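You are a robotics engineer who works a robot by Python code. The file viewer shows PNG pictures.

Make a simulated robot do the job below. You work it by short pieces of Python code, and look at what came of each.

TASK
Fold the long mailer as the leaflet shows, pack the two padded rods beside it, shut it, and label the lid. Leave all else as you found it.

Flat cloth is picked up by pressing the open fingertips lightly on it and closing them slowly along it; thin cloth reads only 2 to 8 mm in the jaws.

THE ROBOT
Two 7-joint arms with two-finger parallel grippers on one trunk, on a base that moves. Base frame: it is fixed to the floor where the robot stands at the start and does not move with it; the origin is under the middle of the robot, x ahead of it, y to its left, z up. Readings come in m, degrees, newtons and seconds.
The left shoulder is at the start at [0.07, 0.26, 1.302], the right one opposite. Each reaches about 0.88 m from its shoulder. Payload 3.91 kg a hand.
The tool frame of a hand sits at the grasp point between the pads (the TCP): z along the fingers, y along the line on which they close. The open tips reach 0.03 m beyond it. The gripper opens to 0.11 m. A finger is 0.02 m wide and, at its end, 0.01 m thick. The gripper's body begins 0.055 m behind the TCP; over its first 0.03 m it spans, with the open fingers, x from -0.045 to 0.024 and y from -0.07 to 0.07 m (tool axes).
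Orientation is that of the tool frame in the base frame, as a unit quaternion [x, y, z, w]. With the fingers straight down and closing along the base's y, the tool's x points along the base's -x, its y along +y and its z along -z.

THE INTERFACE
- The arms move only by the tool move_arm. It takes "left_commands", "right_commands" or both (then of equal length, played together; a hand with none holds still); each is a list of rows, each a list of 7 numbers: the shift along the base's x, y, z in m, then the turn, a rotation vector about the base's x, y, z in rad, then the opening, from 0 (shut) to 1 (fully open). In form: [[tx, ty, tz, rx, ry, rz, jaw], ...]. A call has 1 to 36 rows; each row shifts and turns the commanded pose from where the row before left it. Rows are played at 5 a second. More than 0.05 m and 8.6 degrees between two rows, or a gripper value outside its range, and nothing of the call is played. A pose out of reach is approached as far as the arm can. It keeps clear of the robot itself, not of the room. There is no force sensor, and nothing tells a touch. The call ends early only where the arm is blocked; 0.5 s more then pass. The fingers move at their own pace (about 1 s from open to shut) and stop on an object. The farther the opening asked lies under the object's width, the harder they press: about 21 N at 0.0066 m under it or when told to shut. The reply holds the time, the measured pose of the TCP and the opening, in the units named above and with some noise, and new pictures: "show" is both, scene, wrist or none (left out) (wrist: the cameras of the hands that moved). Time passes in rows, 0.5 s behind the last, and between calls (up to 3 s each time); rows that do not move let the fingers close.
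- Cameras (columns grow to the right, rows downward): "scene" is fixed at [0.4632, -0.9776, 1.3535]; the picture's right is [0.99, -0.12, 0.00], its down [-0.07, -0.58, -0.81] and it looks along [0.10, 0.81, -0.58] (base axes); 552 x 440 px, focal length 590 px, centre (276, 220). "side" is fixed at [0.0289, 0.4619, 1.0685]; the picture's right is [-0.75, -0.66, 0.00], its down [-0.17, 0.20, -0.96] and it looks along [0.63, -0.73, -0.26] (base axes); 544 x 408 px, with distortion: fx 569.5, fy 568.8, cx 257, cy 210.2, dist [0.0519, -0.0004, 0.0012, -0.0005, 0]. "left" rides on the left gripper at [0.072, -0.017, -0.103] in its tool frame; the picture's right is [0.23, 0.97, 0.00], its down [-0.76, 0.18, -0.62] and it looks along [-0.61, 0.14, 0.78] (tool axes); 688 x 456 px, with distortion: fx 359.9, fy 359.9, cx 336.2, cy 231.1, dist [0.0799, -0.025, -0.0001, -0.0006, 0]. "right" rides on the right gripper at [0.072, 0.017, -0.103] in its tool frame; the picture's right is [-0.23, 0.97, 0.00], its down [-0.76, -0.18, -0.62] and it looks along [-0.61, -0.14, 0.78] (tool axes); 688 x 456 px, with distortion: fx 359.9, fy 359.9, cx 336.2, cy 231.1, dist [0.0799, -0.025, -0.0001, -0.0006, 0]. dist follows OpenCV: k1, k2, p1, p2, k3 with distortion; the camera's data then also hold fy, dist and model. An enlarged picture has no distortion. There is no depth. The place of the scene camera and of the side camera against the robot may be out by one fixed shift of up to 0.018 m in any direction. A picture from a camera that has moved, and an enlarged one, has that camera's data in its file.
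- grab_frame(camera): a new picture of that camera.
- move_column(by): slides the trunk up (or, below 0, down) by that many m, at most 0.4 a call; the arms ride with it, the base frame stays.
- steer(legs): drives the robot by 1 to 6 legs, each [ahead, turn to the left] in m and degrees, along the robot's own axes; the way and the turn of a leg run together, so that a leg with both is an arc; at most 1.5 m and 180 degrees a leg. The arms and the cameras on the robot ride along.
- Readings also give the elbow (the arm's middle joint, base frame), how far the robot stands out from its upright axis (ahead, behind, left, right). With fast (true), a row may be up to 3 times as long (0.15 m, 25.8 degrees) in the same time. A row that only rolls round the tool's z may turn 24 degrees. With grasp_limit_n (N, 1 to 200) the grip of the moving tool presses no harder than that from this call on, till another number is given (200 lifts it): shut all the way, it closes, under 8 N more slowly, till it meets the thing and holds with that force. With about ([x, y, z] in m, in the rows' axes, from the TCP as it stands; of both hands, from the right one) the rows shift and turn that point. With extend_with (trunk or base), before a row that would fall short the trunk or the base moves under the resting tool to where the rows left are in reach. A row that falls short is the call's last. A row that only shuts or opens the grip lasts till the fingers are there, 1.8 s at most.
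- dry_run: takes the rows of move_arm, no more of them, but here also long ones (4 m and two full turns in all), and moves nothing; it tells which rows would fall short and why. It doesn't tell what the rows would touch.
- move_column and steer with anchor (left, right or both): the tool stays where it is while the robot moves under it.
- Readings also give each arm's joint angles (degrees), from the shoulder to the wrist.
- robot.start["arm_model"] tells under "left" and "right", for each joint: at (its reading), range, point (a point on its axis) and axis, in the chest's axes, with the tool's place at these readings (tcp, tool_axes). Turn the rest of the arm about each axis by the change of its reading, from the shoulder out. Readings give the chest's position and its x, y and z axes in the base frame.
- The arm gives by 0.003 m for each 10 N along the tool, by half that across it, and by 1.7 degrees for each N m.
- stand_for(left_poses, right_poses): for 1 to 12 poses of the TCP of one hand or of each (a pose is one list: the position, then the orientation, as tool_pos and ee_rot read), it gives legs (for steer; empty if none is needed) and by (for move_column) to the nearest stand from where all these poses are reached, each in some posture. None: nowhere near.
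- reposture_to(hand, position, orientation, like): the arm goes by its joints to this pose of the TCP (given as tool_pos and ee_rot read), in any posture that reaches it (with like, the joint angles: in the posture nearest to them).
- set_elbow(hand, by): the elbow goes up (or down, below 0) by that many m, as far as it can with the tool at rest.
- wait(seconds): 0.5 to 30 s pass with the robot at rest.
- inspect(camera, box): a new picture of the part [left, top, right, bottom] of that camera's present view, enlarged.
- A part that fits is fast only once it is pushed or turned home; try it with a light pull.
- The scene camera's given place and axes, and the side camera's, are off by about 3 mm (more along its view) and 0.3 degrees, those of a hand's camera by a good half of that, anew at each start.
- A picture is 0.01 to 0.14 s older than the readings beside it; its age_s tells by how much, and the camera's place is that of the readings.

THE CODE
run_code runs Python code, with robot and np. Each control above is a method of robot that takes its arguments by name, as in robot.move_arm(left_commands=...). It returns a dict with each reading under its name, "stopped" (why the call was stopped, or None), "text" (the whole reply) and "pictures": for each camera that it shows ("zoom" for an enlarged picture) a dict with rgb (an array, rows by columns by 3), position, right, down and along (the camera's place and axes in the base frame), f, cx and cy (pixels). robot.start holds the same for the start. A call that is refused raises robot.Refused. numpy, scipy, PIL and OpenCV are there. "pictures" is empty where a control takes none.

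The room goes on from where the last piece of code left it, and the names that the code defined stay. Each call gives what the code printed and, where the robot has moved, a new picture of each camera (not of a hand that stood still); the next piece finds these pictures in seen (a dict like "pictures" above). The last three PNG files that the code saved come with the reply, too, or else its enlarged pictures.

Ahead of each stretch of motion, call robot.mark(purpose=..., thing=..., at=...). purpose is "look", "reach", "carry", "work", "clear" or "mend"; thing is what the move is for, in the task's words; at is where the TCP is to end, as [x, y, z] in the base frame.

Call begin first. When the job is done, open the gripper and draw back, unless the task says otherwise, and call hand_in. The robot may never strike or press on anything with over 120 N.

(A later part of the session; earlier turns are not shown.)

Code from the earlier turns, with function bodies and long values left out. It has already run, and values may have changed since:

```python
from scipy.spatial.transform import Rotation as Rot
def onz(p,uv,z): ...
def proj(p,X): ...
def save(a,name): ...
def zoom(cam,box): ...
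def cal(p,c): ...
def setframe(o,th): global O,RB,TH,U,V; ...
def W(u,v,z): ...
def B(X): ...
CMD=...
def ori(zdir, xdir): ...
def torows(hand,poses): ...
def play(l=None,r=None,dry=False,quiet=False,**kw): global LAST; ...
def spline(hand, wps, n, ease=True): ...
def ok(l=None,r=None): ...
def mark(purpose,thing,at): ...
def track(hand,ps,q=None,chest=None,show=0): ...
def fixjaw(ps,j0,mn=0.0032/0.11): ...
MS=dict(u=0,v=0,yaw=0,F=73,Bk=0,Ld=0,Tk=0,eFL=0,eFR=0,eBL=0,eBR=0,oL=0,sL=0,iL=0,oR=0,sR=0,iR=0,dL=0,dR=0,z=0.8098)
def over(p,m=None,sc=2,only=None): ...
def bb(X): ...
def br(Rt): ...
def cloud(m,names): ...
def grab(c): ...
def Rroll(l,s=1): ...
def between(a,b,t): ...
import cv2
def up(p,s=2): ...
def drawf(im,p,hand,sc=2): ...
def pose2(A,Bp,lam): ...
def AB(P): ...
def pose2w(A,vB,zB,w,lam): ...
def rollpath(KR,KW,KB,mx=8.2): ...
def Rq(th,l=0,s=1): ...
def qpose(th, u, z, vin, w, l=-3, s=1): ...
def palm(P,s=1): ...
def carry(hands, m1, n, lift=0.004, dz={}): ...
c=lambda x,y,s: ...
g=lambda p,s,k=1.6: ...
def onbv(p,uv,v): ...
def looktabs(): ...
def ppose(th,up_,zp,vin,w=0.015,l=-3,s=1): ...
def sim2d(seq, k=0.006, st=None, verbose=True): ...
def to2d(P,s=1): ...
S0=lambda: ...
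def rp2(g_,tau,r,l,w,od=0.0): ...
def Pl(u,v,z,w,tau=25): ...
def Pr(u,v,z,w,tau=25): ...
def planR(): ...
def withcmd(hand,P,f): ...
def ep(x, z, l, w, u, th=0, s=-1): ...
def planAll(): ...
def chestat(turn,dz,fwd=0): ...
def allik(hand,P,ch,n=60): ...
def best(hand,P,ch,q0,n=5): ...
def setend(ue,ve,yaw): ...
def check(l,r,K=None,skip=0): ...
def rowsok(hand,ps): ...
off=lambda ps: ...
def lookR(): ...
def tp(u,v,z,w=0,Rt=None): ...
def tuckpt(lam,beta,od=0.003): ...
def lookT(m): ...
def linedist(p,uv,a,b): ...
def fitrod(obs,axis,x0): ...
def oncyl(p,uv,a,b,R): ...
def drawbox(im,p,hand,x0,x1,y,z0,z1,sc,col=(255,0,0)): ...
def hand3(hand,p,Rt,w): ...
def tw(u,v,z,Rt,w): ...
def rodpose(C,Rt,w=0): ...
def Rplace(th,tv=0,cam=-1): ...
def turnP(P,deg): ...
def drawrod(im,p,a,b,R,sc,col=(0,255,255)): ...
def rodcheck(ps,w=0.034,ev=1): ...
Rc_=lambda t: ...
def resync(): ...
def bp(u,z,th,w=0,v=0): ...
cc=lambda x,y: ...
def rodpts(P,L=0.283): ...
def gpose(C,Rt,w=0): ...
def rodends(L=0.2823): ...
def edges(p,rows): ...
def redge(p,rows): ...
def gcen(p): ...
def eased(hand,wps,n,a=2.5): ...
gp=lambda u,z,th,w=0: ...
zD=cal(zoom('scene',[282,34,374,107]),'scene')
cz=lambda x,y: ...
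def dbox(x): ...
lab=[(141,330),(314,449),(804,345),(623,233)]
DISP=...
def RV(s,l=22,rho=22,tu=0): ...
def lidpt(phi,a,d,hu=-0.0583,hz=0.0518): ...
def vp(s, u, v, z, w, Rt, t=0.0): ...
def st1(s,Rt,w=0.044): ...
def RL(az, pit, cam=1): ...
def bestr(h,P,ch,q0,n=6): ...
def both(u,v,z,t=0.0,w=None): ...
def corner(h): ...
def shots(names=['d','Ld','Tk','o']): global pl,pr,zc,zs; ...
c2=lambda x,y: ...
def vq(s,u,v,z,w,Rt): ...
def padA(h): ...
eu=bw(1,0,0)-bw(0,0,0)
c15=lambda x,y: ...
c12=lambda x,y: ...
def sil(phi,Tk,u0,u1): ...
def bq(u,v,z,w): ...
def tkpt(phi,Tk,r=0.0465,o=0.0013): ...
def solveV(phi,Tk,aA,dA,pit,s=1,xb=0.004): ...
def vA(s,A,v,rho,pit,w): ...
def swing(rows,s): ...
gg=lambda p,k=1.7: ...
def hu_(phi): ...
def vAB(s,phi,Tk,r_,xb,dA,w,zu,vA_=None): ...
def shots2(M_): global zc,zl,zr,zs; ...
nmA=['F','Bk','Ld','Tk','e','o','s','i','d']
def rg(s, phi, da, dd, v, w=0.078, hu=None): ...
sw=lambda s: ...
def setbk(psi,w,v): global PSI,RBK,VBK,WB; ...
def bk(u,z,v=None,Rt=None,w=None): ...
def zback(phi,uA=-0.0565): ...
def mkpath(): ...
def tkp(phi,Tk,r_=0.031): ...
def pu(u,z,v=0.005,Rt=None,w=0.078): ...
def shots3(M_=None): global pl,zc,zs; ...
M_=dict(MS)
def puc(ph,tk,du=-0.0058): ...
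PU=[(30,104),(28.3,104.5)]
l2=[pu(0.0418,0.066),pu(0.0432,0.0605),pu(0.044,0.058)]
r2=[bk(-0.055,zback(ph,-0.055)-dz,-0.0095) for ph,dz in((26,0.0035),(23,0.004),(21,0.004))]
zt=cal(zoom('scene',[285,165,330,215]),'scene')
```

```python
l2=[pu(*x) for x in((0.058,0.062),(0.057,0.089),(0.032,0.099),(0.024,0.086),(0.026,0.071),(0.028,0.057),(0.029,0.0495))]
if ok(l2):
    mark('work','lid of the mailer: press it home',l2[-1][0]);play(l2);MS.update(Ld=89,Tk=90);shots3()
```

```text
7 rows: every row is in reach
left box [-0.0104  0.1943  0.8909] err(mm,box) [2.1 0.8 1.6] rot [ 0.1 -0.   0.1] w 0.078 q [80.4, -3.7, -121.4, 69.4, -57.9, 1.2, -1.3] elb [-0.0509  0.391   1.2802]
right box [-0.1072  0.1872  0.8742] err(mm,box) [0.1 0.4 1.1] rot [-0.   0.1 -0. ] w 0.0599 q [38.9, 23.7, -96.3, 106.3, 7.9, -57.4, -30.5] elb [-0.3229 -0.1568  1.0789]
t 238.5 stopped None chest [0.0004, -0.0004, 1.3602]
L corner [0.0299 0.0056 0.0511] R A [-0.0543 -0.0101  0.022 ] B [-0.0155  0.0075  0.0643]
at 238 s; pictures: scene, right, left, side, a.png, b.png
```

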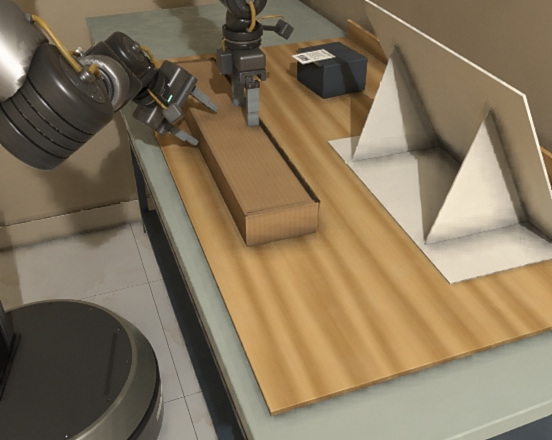

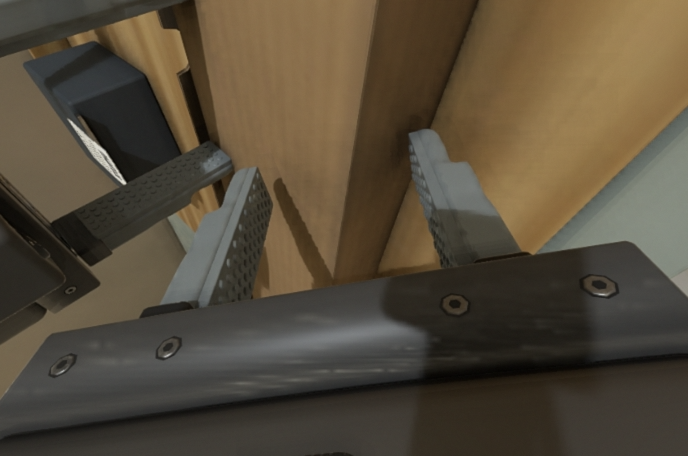

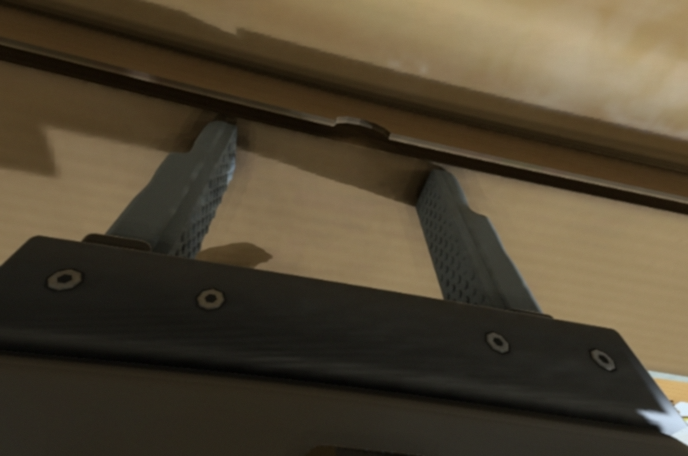

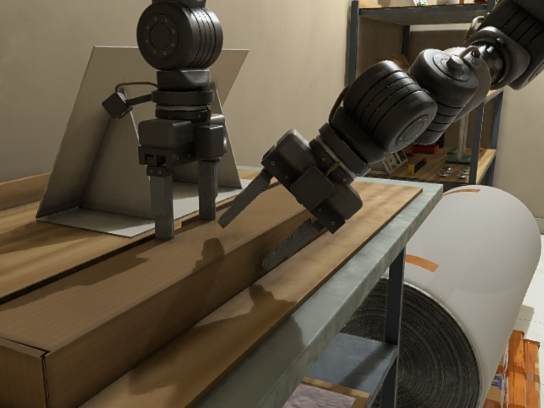

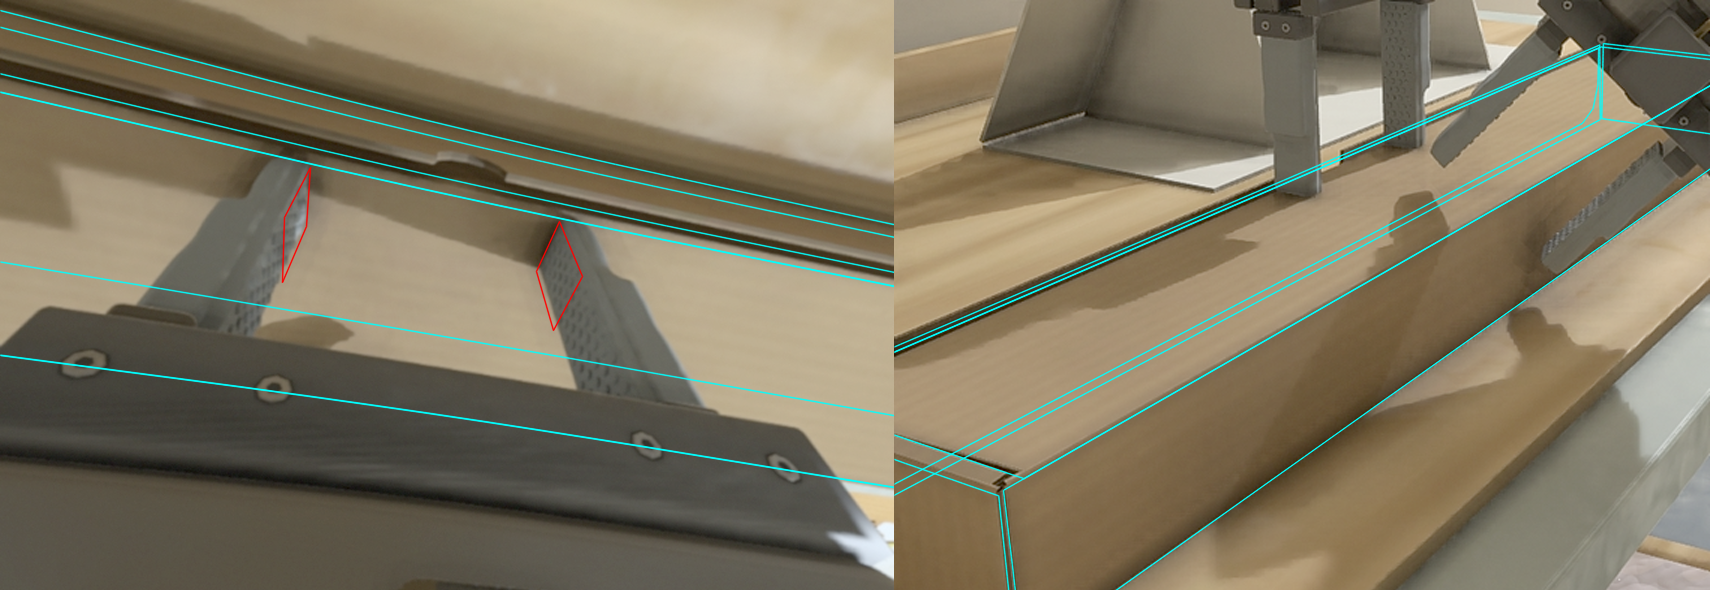

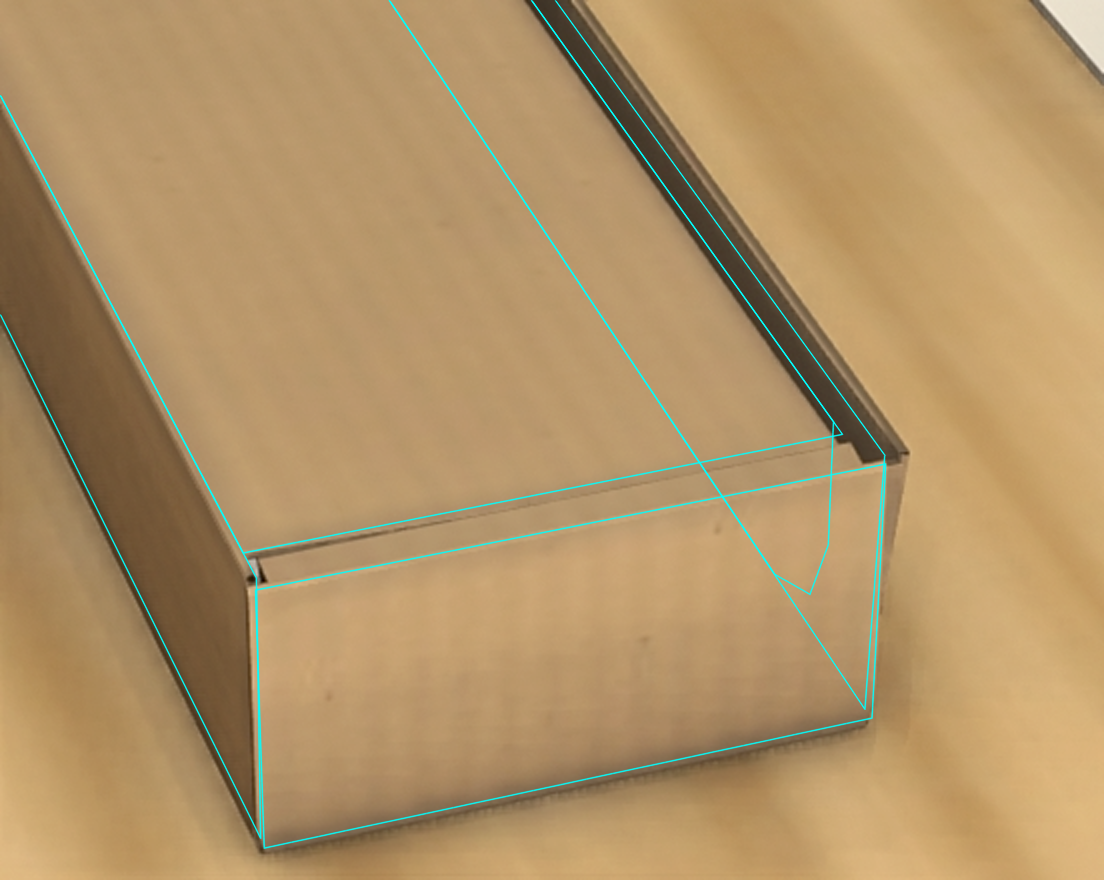

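```python
l2=[pu(0.033,0.060),pu(0.052,0.064)]
mark('reach','front wall of the mailer',pu(0.064,0.04)[0]);play(l2);MS.update(F=85,Bk=89.5,Ld=90.5);shots3()
```

```text
left box [0.0119 0.1939 0.904 ] err(mm,box) [1.4 0.4 0.2] rot [0.  0.1 0.1] w 0.078 q [81.8, -3.8, -121.4, 65.7, -58.4, 4.6, -4.3] elb [-0.0461  0.3897  1.2904]
right box [-0.1071  0.1873  0.8743] err(mm,box) [0.3 0.5 1.2] rot [-0.   0.1 -0. ] w 0.06 q [38.9, 23.7, -96.3, 106.3, 7.9, -57.4, -30.4] elb [-0.3229 -0.1568  1.0789]
t 239.4 stopped None chest [0.0005, -0.0005, 1.3601]
L corner [0.0522 0.0051 0.0642] R A [-0.0541 -0.01    0.0221] B [-0.0154  0.0076  0.0644]
at 239 s; pictures: scene, left, side, a.png, b.png
```

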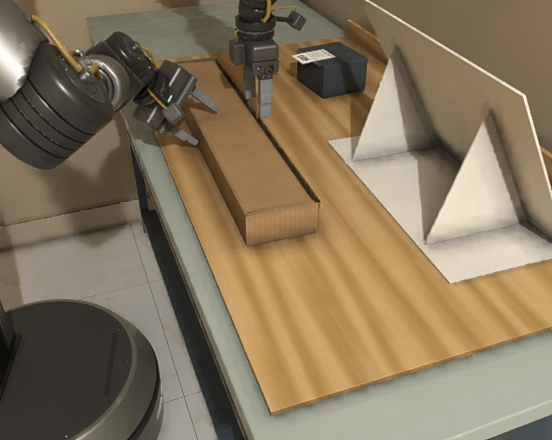

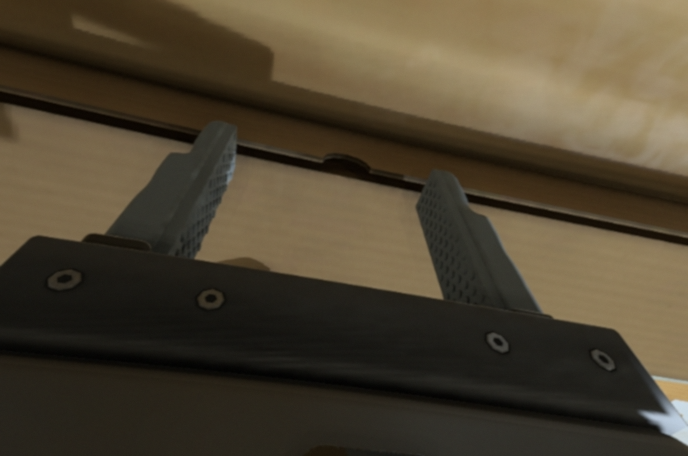

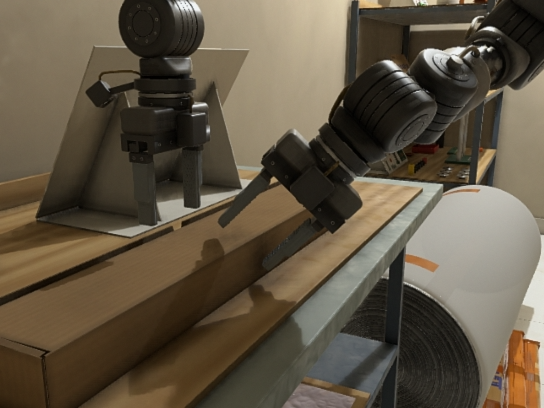

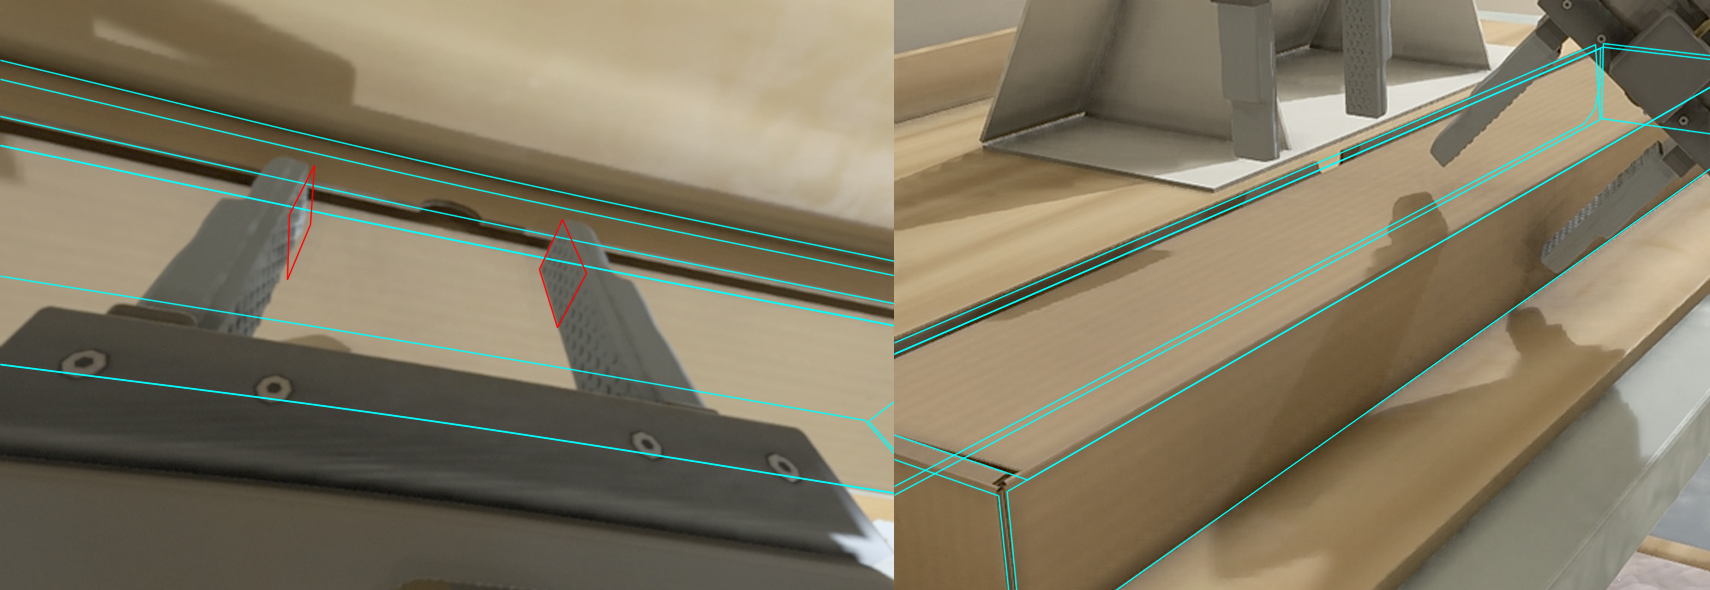

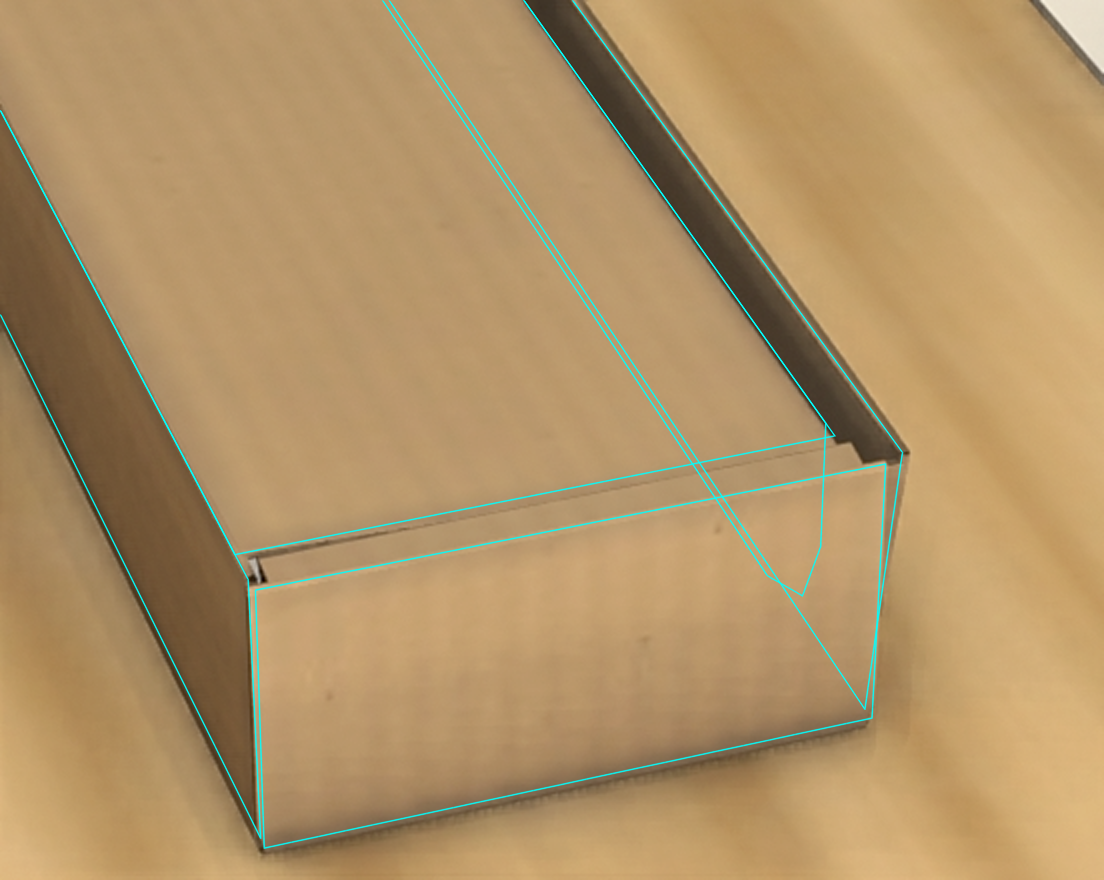

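```python
ALL=cloud(MS,nmA);LAZ=9.0;LZ=0.8835
LN=np.array([0.1578,0.3665]);ld=np.array([np.cos(np.radians(LAZ)),np.sin(np.radians(LAZ))])
def lpick(t,dz,cam,w,pit=15): return tw(*(LN+t*ld),LZ+dz,RL(LAZ,pit,cam),w)
def lplace(du,dz,cam,w,pit=15): a=np.radians(pit);return tp(0.039-0.065*np.cos(a)+du,0.018,0.0535+0.065*np.sin(a)+dz,w,RL(MS['yaw'],pit,cam))
P0=pu(0.064,0.045)
for cam in(1,-1):
    pk=lpick(-0.02,0.006,cam,0.024)
    go=withcmd('left',P0,lambda:spline('left',[tw(0.05,0.25,0.93,between(P0[1],pk[1],0.2),0.06),tw(0.11,0.34,0.92,between(P0[1],pk[1],0.75),0.03),pk],10))
    bkp=withcmd('left',lpick(0.017,0,cam,0),lambda:spline('left',[lpick(0.0,0.035,cam,0),tw(0.03,0.28,0.93,RL(4,15,cam),0),lplace(0,0.02,cam,0),lplace(0,0,cam,0),lplace(-0.03,0.01,cam,0.01)],10))
    seq=[P0]+go+[lpick(0.017,0,cam,0.024)]+bkp
    print('cam',cam,len(go),track('left',seq,show=4)[:3]);play(seq,dry=True)
```

```text
1 [  79.   -6. -123.   59.  -57.    6.   -7.] 0.0 elb [-0.06  0.38  1.27] stand 0.104
5 [  86.   17. -116.   95.  -52.  -25.   18.] 0.0 elb [-0.02  0.52  1.32] stand 0.135
9 [  79.   26. -117.  105.  -38.  -54.   28.] 0.0 elb [-0.03  0.58  1.28] stand 0.18
13 [  76.   24. -133.  102.   -3.  -78.   30.] 0.0 elb [-0.04  0.57  1.25] stand 0.196
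17 [  67.   14. -138.   82.   11.  -92.   45.] 0.0 elb [-0.06  0.52  1.19] stand 0.214
21 [  71.   14. -138.   92.   11.  -98.   44.] 0.0 elb [-0.05  0.51  1.22] stand 0.201
25 [  64.    5. -132.   99.   -2. -111.   49.] 0.0155 elb [-0.07  0.45  1.18] stand 0.247
29 [  58.   -3. -135.   95.   -2. -111.   51.] 0.0395 elb [-0.11  0.41  1.14] stand 0.294
cam 1 16 (np.float64(0.03954521426833697), np.float64(3.6432578031617737), np.float64(14.17005909938041))
29 rows: left hand would fall short: row 27, 29 (row 27: the arm would meet the robot's body; short by 0.007 m and 0.0 degrees; the last pose is in reach with the trunk moved by 0.05 m; with extend_with the robot looks for a place from which the rows are in reach)
1 [  79.   -6. -123.   59.  -57.    6.   -7.] 0.0 elb [-0.06  0.38  1.27] stand 0.104
5 [  91.   -6. -131.   78.  -67.   -6.  -11.] 0.0 elb [-0.05  0.38  1.35] stand 0.091
9 [  89.  -12. -145.   83.  -72.  -23.  -14.] 0.0 elb [-0.06  0.34  1.33] stand 0.111
13 [  77.   -7. -145.   78.  -80.  -55.  -30.] 0.0132 elb [-0.06  0.38  1.25] stand 0.172
17 [  70.    3. -135.   72.  -79.  -80.  -52.] 0.0 elb [-0.06  0.44  1.21] stand 0.186
21 [  52.   13. -100.   92.  -62. -113.  -98.] 0.0 elb [-0.1   0.51  1.13] stand 0.224
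25 [  60.   -2. -133.   96.   -2. -113. -131.] 0.0224 elb [-0.1   0.41  1.15] stand 0.272
27 [  57.   -4. -136.   95.   -2. -113. -129.] 0.0317 elb [-0.11  0.4   1.14] stand 0.294
cam -1 14 (np.float64(0.03171277904321024), np.float64(1.0860375434554612), np.float64(36.0))
27 rows: left hand would fall short: row 13, 24, 25, 26, 27 (row 13: joint 3, 5 at its end (1 is at the shoulder); short by 0.006 m and 3.0 degrees; the last pose is in reach with the trunk moved by 0.05 m; with extend_with the robot looks for a place from which the rows are in reach)
at 239 s; pictures: scene, side
```

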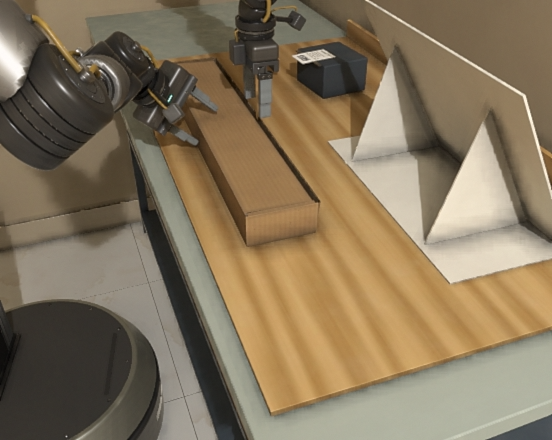

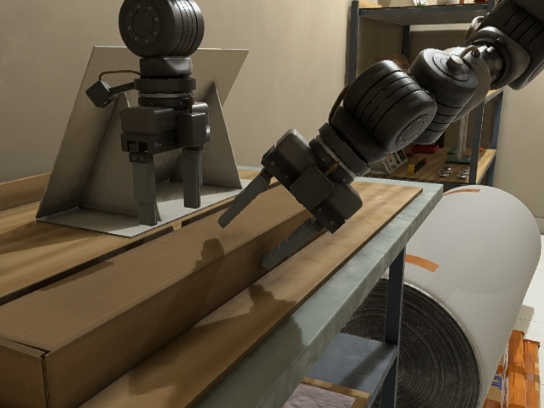

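```python
def RLy(az,pit,psi):
    R0=RL(az,pit,1);n=R0.apply([0,1,0]);n=n*np.sign(n[2]);return Rot.from_rotvec(-n*np.radians(psi))*R0
def lpick(t,dz,w,pit=15): return tw(*(LN+t*ld),LZ+dz,RLy(LAZ,pit,PSL),w)
def lplace(du,dz,w,pit=15,dv=0): a=np.radians(pit);return tp(0.039-0.066*np.cos(a)+du,0.018+dv,0.0535+0.066*np.sin(a)+dz,w,RLy(MS['yaw'],pit,PSL))
for PSL in(18,26):
    pk=lpick(-0.02,0.006,0.024)
    go=withcmd('left',P0,lambda:spline('left',[tw(0.05,0.25,0.93,between(P0[1],pk[1],0.2),0.06),tw(0.11,0.35,0.92,between(P0[1],pk[1],0.75),0.03),pk],10))
    bkp=withcmd('left',lpick(0.016,0,0),lambda:spline('left',[lpick(0.0,0.035,0),tw(0.03,0.28,0.93,RLy(4,15,PSL),0),lplace(0,0.02,0),lplace(0,0,0),lplace(-0.035,0.015,0.01,15,0.012)],10))
    seq=[P0]+go+[lpick(0.016,0,0.024)]+bkp
    print('psi',PSL,len(go),track('left',seq,show=7)[:3],[round(ALL.query(hand3('left',P[0],P[1],P[2]*0.11))[0].min(),3) for P in seq]);play(seq,dry=True)
```

```text
1 [  79.   -6. -123.   59.  -57.    6.   -7.] 0.0 elb [-0.06  0.38  1.27] stand 0.104
8 [  77.   36. -116.  106.  -22.  -44.    6.] 0.0001 elb [-0.05  0.64  1.27] stand 0.196
15 [  49.   26. -122.   79.   70.  -53.  -22.] 0.0001 elb [-0.12  0.6   1.12] stand 0.242
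22 [ 24.  19. -91.  98.  80. -37. -71.] 0.0 elb [-0.23  0.58  1.02] stand 0.235
27 [  5.   9. -86.  96.  78. -20. -81.] 0.0001 elb [-0.35  0.54  0.98] stand 0.309
psi 18 14 (np.float64(9.344542239083253e-05), np.float64(1.8254154520953279), np.float64(17.132148011934074)) [np.float64(0.004), np.float64(0.027), np.float64(0.054), np.float64(0.063), np.float64(0.064), np.float64(0.066), np.float64(0.068), np.float64(0.071), np.float64(0.072), np.float64(0.069), np.float64(0.058), np.float64(0.047), np.float64(0.034), np.float64(0.021), np.float64(0.005), np.float64(0.016), np.float64(0.037), np.float64(0.037), np.float64(0.033), np.float64(0.033), np.float64(0.034), np.float64(0.034), np.float64(0.03), np.float64(0.042), np.float64(0.032), np.float64(0.007), np.float64(0.022)]
27 rows: every row is in reach
1 [  79.   -6. -123.   59.  -57.    6.   -7.] 0.0 elb [-0.06  0.38  1.27] stand 0.104
8 [  76.   38. -114.  105.  -19.  -38.    1.] 0.0001 elb [-0.06  0.66  1.27] stand 0.2
15 [  44.   31. -112.   81.   61.  -39.  -21.] 0.0 elb [-0.14  0.64  1.11] stand 0.244
22 [  34.   24. -107.  100.   80.  -39.  -57.] 0.0 elb [-0.18  0.6   1.06] stand 0.236
27 [ 13.  16. -97.  99.  78. -23. -73.] 0.0001 elb [-0.3   0.57  1.  ] stand 0.31
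psi 26 14 (np.float64(9.864518496019728e-05), np.float64(2.549874523201524), np.float64(15.51867398609356)) [np.float64(0.004), np.float64(0.027), np.float64(0.054), np.float64(0.063), np.float64(0.064), np.float64(0.066), np.float64(0.069), np.float64(0.072), np.float64(0.072), np.float64(0.07), np.float64(0.059), np.float64(0.047), np.float64(0.034), np.float64(0.021), np.float64(0.004), np.float64(0.016), np.float64(0.037), np.float64(0.036), np.float64(0.033), np.float64(0.031), np.float64(0.033), np.float64(0.032), np.float64(0.028), np.float64(0.035), np.float64(0.031), np.float64(0.007), np.float64(0.021)]
27 rows: every row is in reach
at 239 s; pictures: scene, side
```

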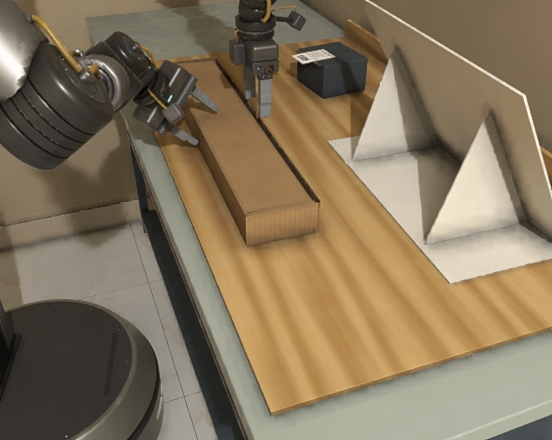

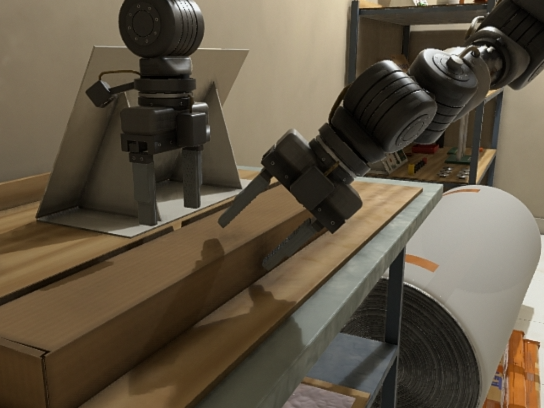

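```python
l2=[pu(0.065,0.057),pu(0.063,0.043),pu(0.055,0.042),pu(0.0475,0.042)]
mark('work','front wall of the mailer: square it',l2[-1][0]);play(l2);MS.update(F=90);shots3()
```

```text
left box [0.0127 0.1946 0.8826] err(mm,box) [6.7 1.2 0.8] rot [-0.1 -0.6  0.5] w 0.078 q [79.3, -4.6, -122.3, 63.0, -57.1, 3.3, -5.4] elb [-0.0539  0.3845  1.274 ]
right box [-0.11    0.1862  0.8737] err(mm,box) [-2.7 -0.6  0.6] rot [-0.1  0.6  0.1] w 0.0607 q [38.8, 23.8, -96.2, 106.6, 7.3, -57.6, -30.1] elb [-0.3194 -0.1561  1.0763]
t 240.6 stopped None chest [0.0008, -0.0002, 1.3602]
L corner [0.0533 0.0058 0.0427] R A [-0.0574 -0.0111  0.0215] B [-0.0184  0.0066  0.0634]
at 241 s; pictures: scene, left, side, a.png, b.png
```

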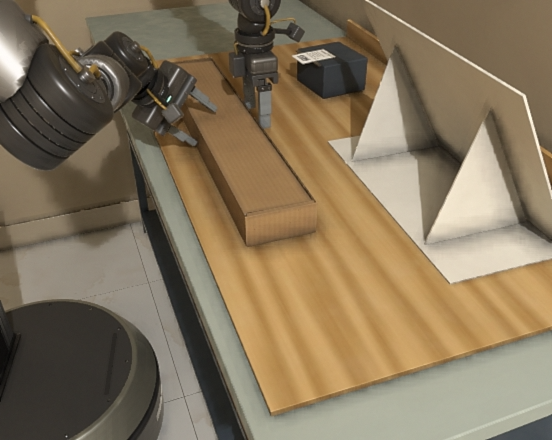

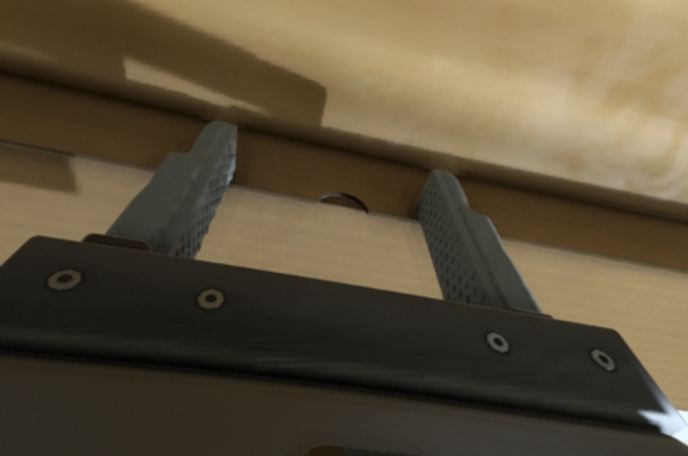

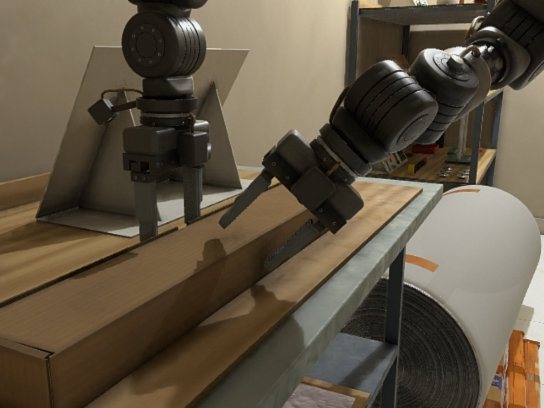

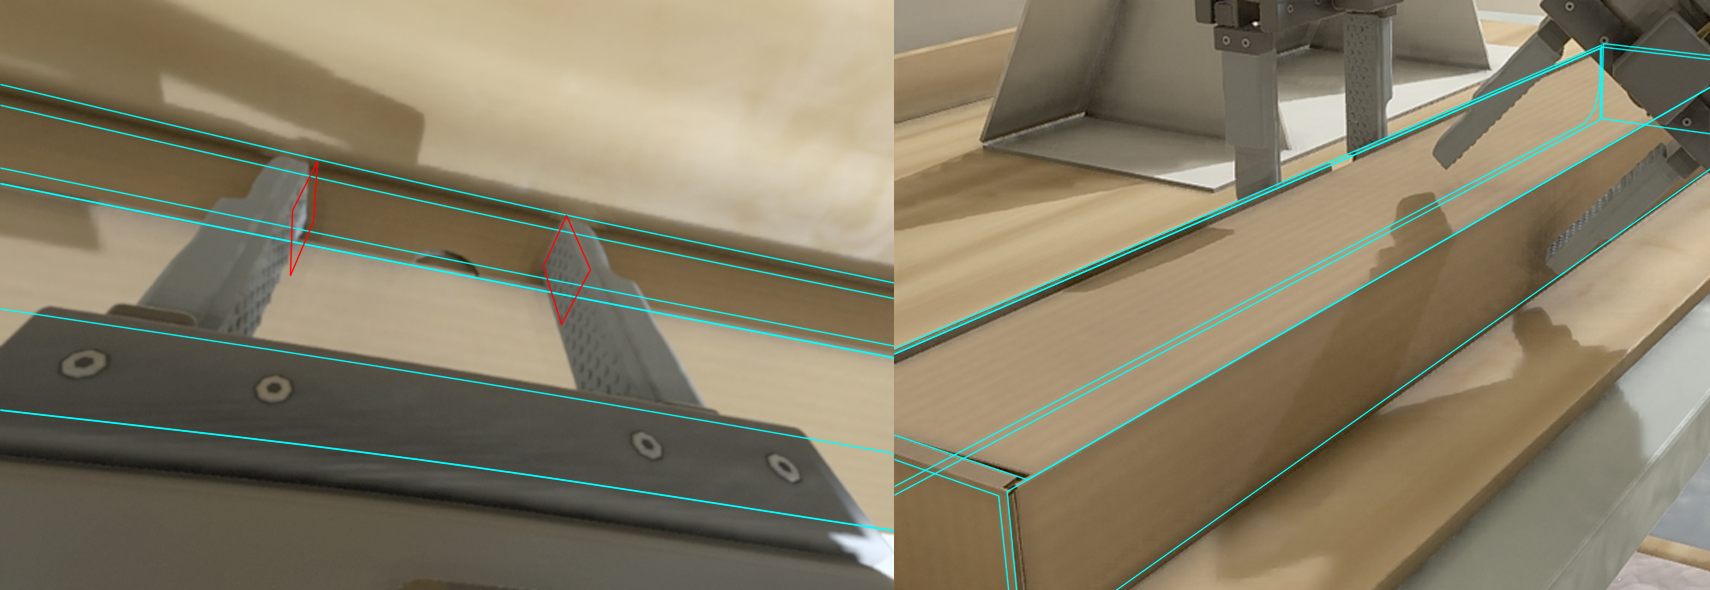

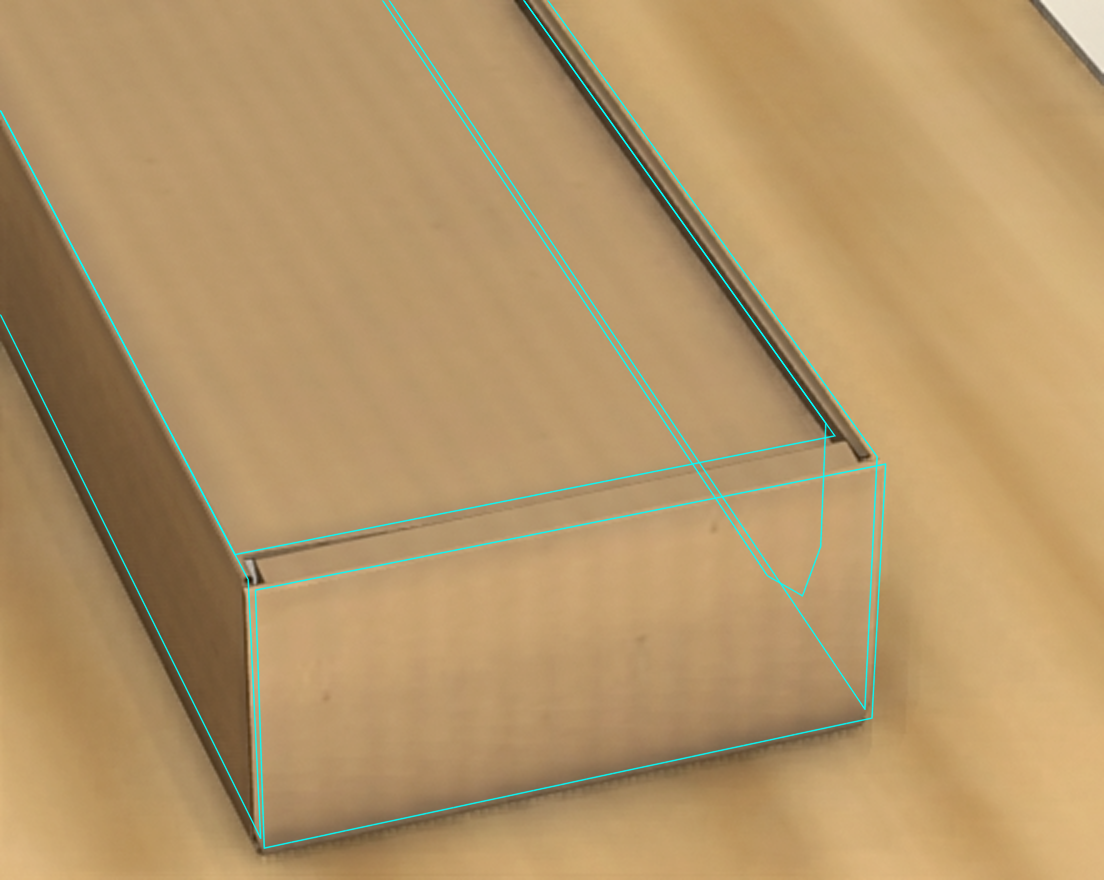

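```python
MS.update(u=-0.0512,yaw=0.0);ALL=cloud(MS,nmA);PSL=20;PIT=17
PK=lpick(0.015,0,0.024,PIT);pre=(PK[0]-PK[1].apply([0,0,0.032]),PK[1],0.024/0.11)
p,R,j=CMD['left'];p1=p+0.02*eu+[0,0,0.004]
l=[(p1,R,j)]+withcmd('left',(p1,R,j),lambda:eased('left',[tw(0.05,0.24,0.915,between(R,PK[1],0.18),0.07),tw(0.11,0.352,0.925,between(R,PK[1],0.78),0.03),pre],17,1.3))
l=fixjaw(l,j);l=[(a,b,0.024/0.11 if c_*0.11<0.031 else c_) for a,b,c_ in l]
RPR=Rroll(35,-1);p,R,j=CMD['right'];WAIT=tp(0.0,-0.085,0.10,0,RPR)
r=[(p,R,j)]+eased('right',[(p-R.apply([0,0,0.035]),R,j),tp(-0.04,-0.07,0.105,0.03,between(R,RPR,0.5)),WAIT],11,1.3);r=fixjaw(r,j);r[-1]=r[-1][:2]+(0,)
print([round(x[2]*110) for x in l],[round(x[2]*110) for x in r]);print(rowsok('left',l),rowsok('right',r));check(l,r);print([round(DISP.query(hand3('left',P[0],P[1],P[2]*0.11))[0].min(),3) for P in l[8:]+[PK]])
print(track('right',r,show=4)[:3]);ok(l,r)
```

```text
[78, 78, 74, 74, 68, 64, 59, 55, 51, 46, 42, 38, 34, 24, 24, 24, 24, 24] [60, 60, 57, 50, 43, 36, 30, 23, 16, 9, 3, 0]
(np.float64(0.0336), np.float64(7.0)) (np.float64(0.0268), np.float64(7.5))
1 L [0.077 0.004 0.046] box 0.013 stand 0.10 | R [-0.037  0.007  0.042] box 0.000 stand 0.26 | hands 0.064
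2 L [0.081 0.011 0.056] box 0.016 stand 0.10 | R [-0.049  0.003  0.054] box 0.010 stand 0.27 | hands 0.075
3 L [0.089 0.028 0.083] box 0.034 stand 0.12 | R [-0.061 -0.011  0.074] box 0.020 stand 0.28 | hands 0.098
4 L [0.098 0.044 0.102] box 0.049 stand 0.13 | R [-0.06  -0.029  0.087] box 0.022 stand 0.27 | hands 0.119
5 L [0.105 0.059 0.106] box 0.053 stand 0.14 | R [-0.055 -0.047  0.097] box 0.027 stand 0.27 | hands 0.136
6 L [0.112 0.072 0.106] box 0.055 stand 0.15 | R [-0.048 -0.062  0.103] box 0.035 stand 0.26 | hands 0.153
7 L [0.119 0.085 0.107] box 0.058 stand 0.17 | R [-0.04  -0.07   0.105] box 0.039 stand 0.24 | hands 0.169
8 L [0.125 0.098 0.108] box 0.062 stand 0.18 | R [-0.032 -0.073  0.105] box 0.041 stand 0.21 | hands 0.181
9 L [0.131 0.11  0.109] box 0.066 stand 0.19 | R [-0.023 -0.077  0.104] box 0.043 stand 0.18 | hands 0.194
10 L [0.138 0.123 0.111] box 0.068 stand 0.20 | R [-0.014 -0.08   0.103] box 0.044 stand 0.16 | hands 0.207
11 L [0.144 0.134 0.112] box 0.071 stand 0.21 | R [-0.004 -0.084  0.101] box 0.044 stand 0.14 | hands 0.219
12 L [0.149 0.145 0.113] box 0.069 stand 0.22 | R [ 0.    -0.085  0.1  ] box 0.044 stand 0.13 | hands 0.227
13 L [0.156 0.155 0.114] box 0.063 stand 0.23 | R [ 0.    -0.085  0.1  ] box 0.044 stand 0.13 | hands 0.237
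14 L [0.162 0.164 0.115] box 0.057 stand 0.23 | R [ 0.    -0.085  0.1  ] box 0.044 stand 0.13 | hands 0.245
15 L [0.17  0.172 0.111] box 0.048 stand 0.24 | R [ 0.    -0.085  0.1  ] box 0.044 stand 0.13 | hands 0.248
16 L [0.179 0.178 0.1  ] box 0.036 stand 0.25 | R [ 0.    -0.085  0.1  ] box 0.044 stand 0.13 | hands 0.251
17 L [0.19  0.184 0.088] box 0.021 stand 0.25 | R [ 0.    -0.085  0.1  ] box 0.044 stand 0.13 | hands 0.252
18 L [0.194 0.186 0.082] box 0.014 stand 0.25 | R [ 0.    -0.085  0.1  ] box 0.044 stand 0.13 | hands 0.251
[np.float64(0.112), np.float64(0.104), np.float64(0.099), np.float64(0.094), np.float64(0.088), np.float64(0.081), np.float64(0.071), np.float64(0.058), np.float64(0.045), np.float64(0.039), np.float64(0.013)]
1 [ 39.  24. -97. 106.   9. -57. -31.] 0.0 elb [-0.32 -0.16  1.08] stand 0.255
5 [ 50.  36. -92. 117. -22. -43. -19.] 0.0 elb [-0.31 -0.24  1.15] stand 0.266
9 [ 64.  35. -94. 102. -39.  -8. -32.] 0.0 elb [-0.27 -0.24  1.21] stand 0.182
12 [ 71.  28. -99.  86. -47.  10. -47.] 0.0 elb [-0.22 -0.2   1.24] stand 0.127
(np.float64(4.8271304925527495e-05), np.float64(26.69741297809125), np.float64(15.761874506675694))
18 rows: every row is in reach
at 241 s; pictures: scene, side
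```

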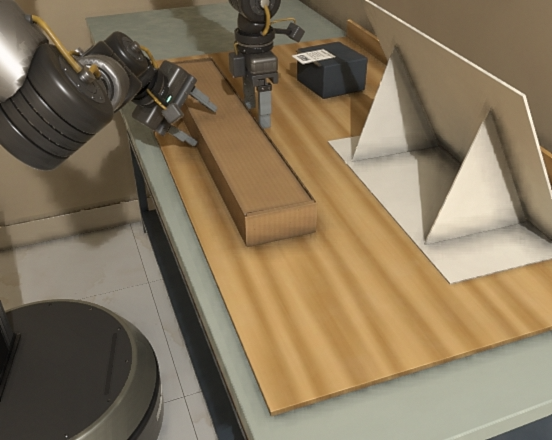

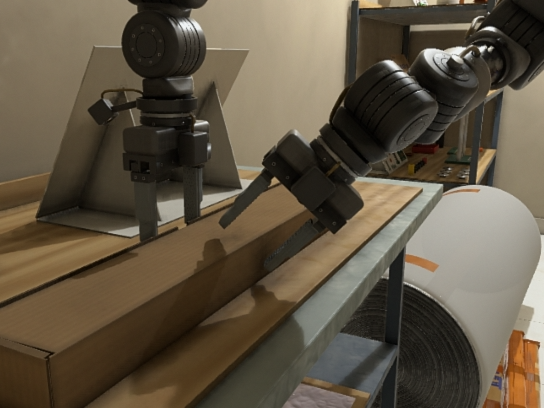

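```python
mark('reach','label',PK[0]);play(l,r)
pl=grab('left');zD2=cal(zoom('scene',[262,20,354,93]),'scene');zs=cal(zoom('scene',[225,150,335,250]),'scene')
LQ4=np.array([W(*B(onz(zD,cz(*p_),LZ))) for p_ in lab])
def drawq(im,p,Q,sc,col=(0,255,0)):
    X=np.concatenate([np.linspace(Q[i],Q[(i+1)%4],10) for i in range(4)]);cv2.polylines(im,[np.round((proj(p,X)+0.5)*sc-0.5).astype(np.int32)],True,col,1,cv2.LINE_AA);return im
save(drawq(drawf(up(pl,2),pl,'left',2),pl,LQ4,2),'a.png');save(np.hstack([drawq(drawf(up(zD2,1.5),zD2,'left',1.5),zD2,LQ4,1.5),over(gg(zs,1.2),MS,1.5,['Ld','F','oR'])]),'b.png')
```

```text
left box [0.1154 0.3823 0.8993] err(mm,box) [ 1.1  1.3 -1.2] rot [-0.1 -0.2  0.1] w 0.0239 q [50.0, 29.6, -121.0, 81.5, 64.4, -50.2, -17.7] elb [-0.1163  0.6214  1.1272]
right box [-0.0512  0.0863  0.9354] err(mm,box) [ 0.  -0.4  1. ] rot [ 0.   0.1 -0.1] w 0.0 q [70.7, 27.7, -98.8, 86.0, -46.9, 10.0, -46.9] elb [-0.225  -0.2032  1.2394]
t 244.8 stopped None chest [0.0007, -0.0002, 1.3608]
at 245 s; pictures: scene, right, left, side, a.png, b.png
```

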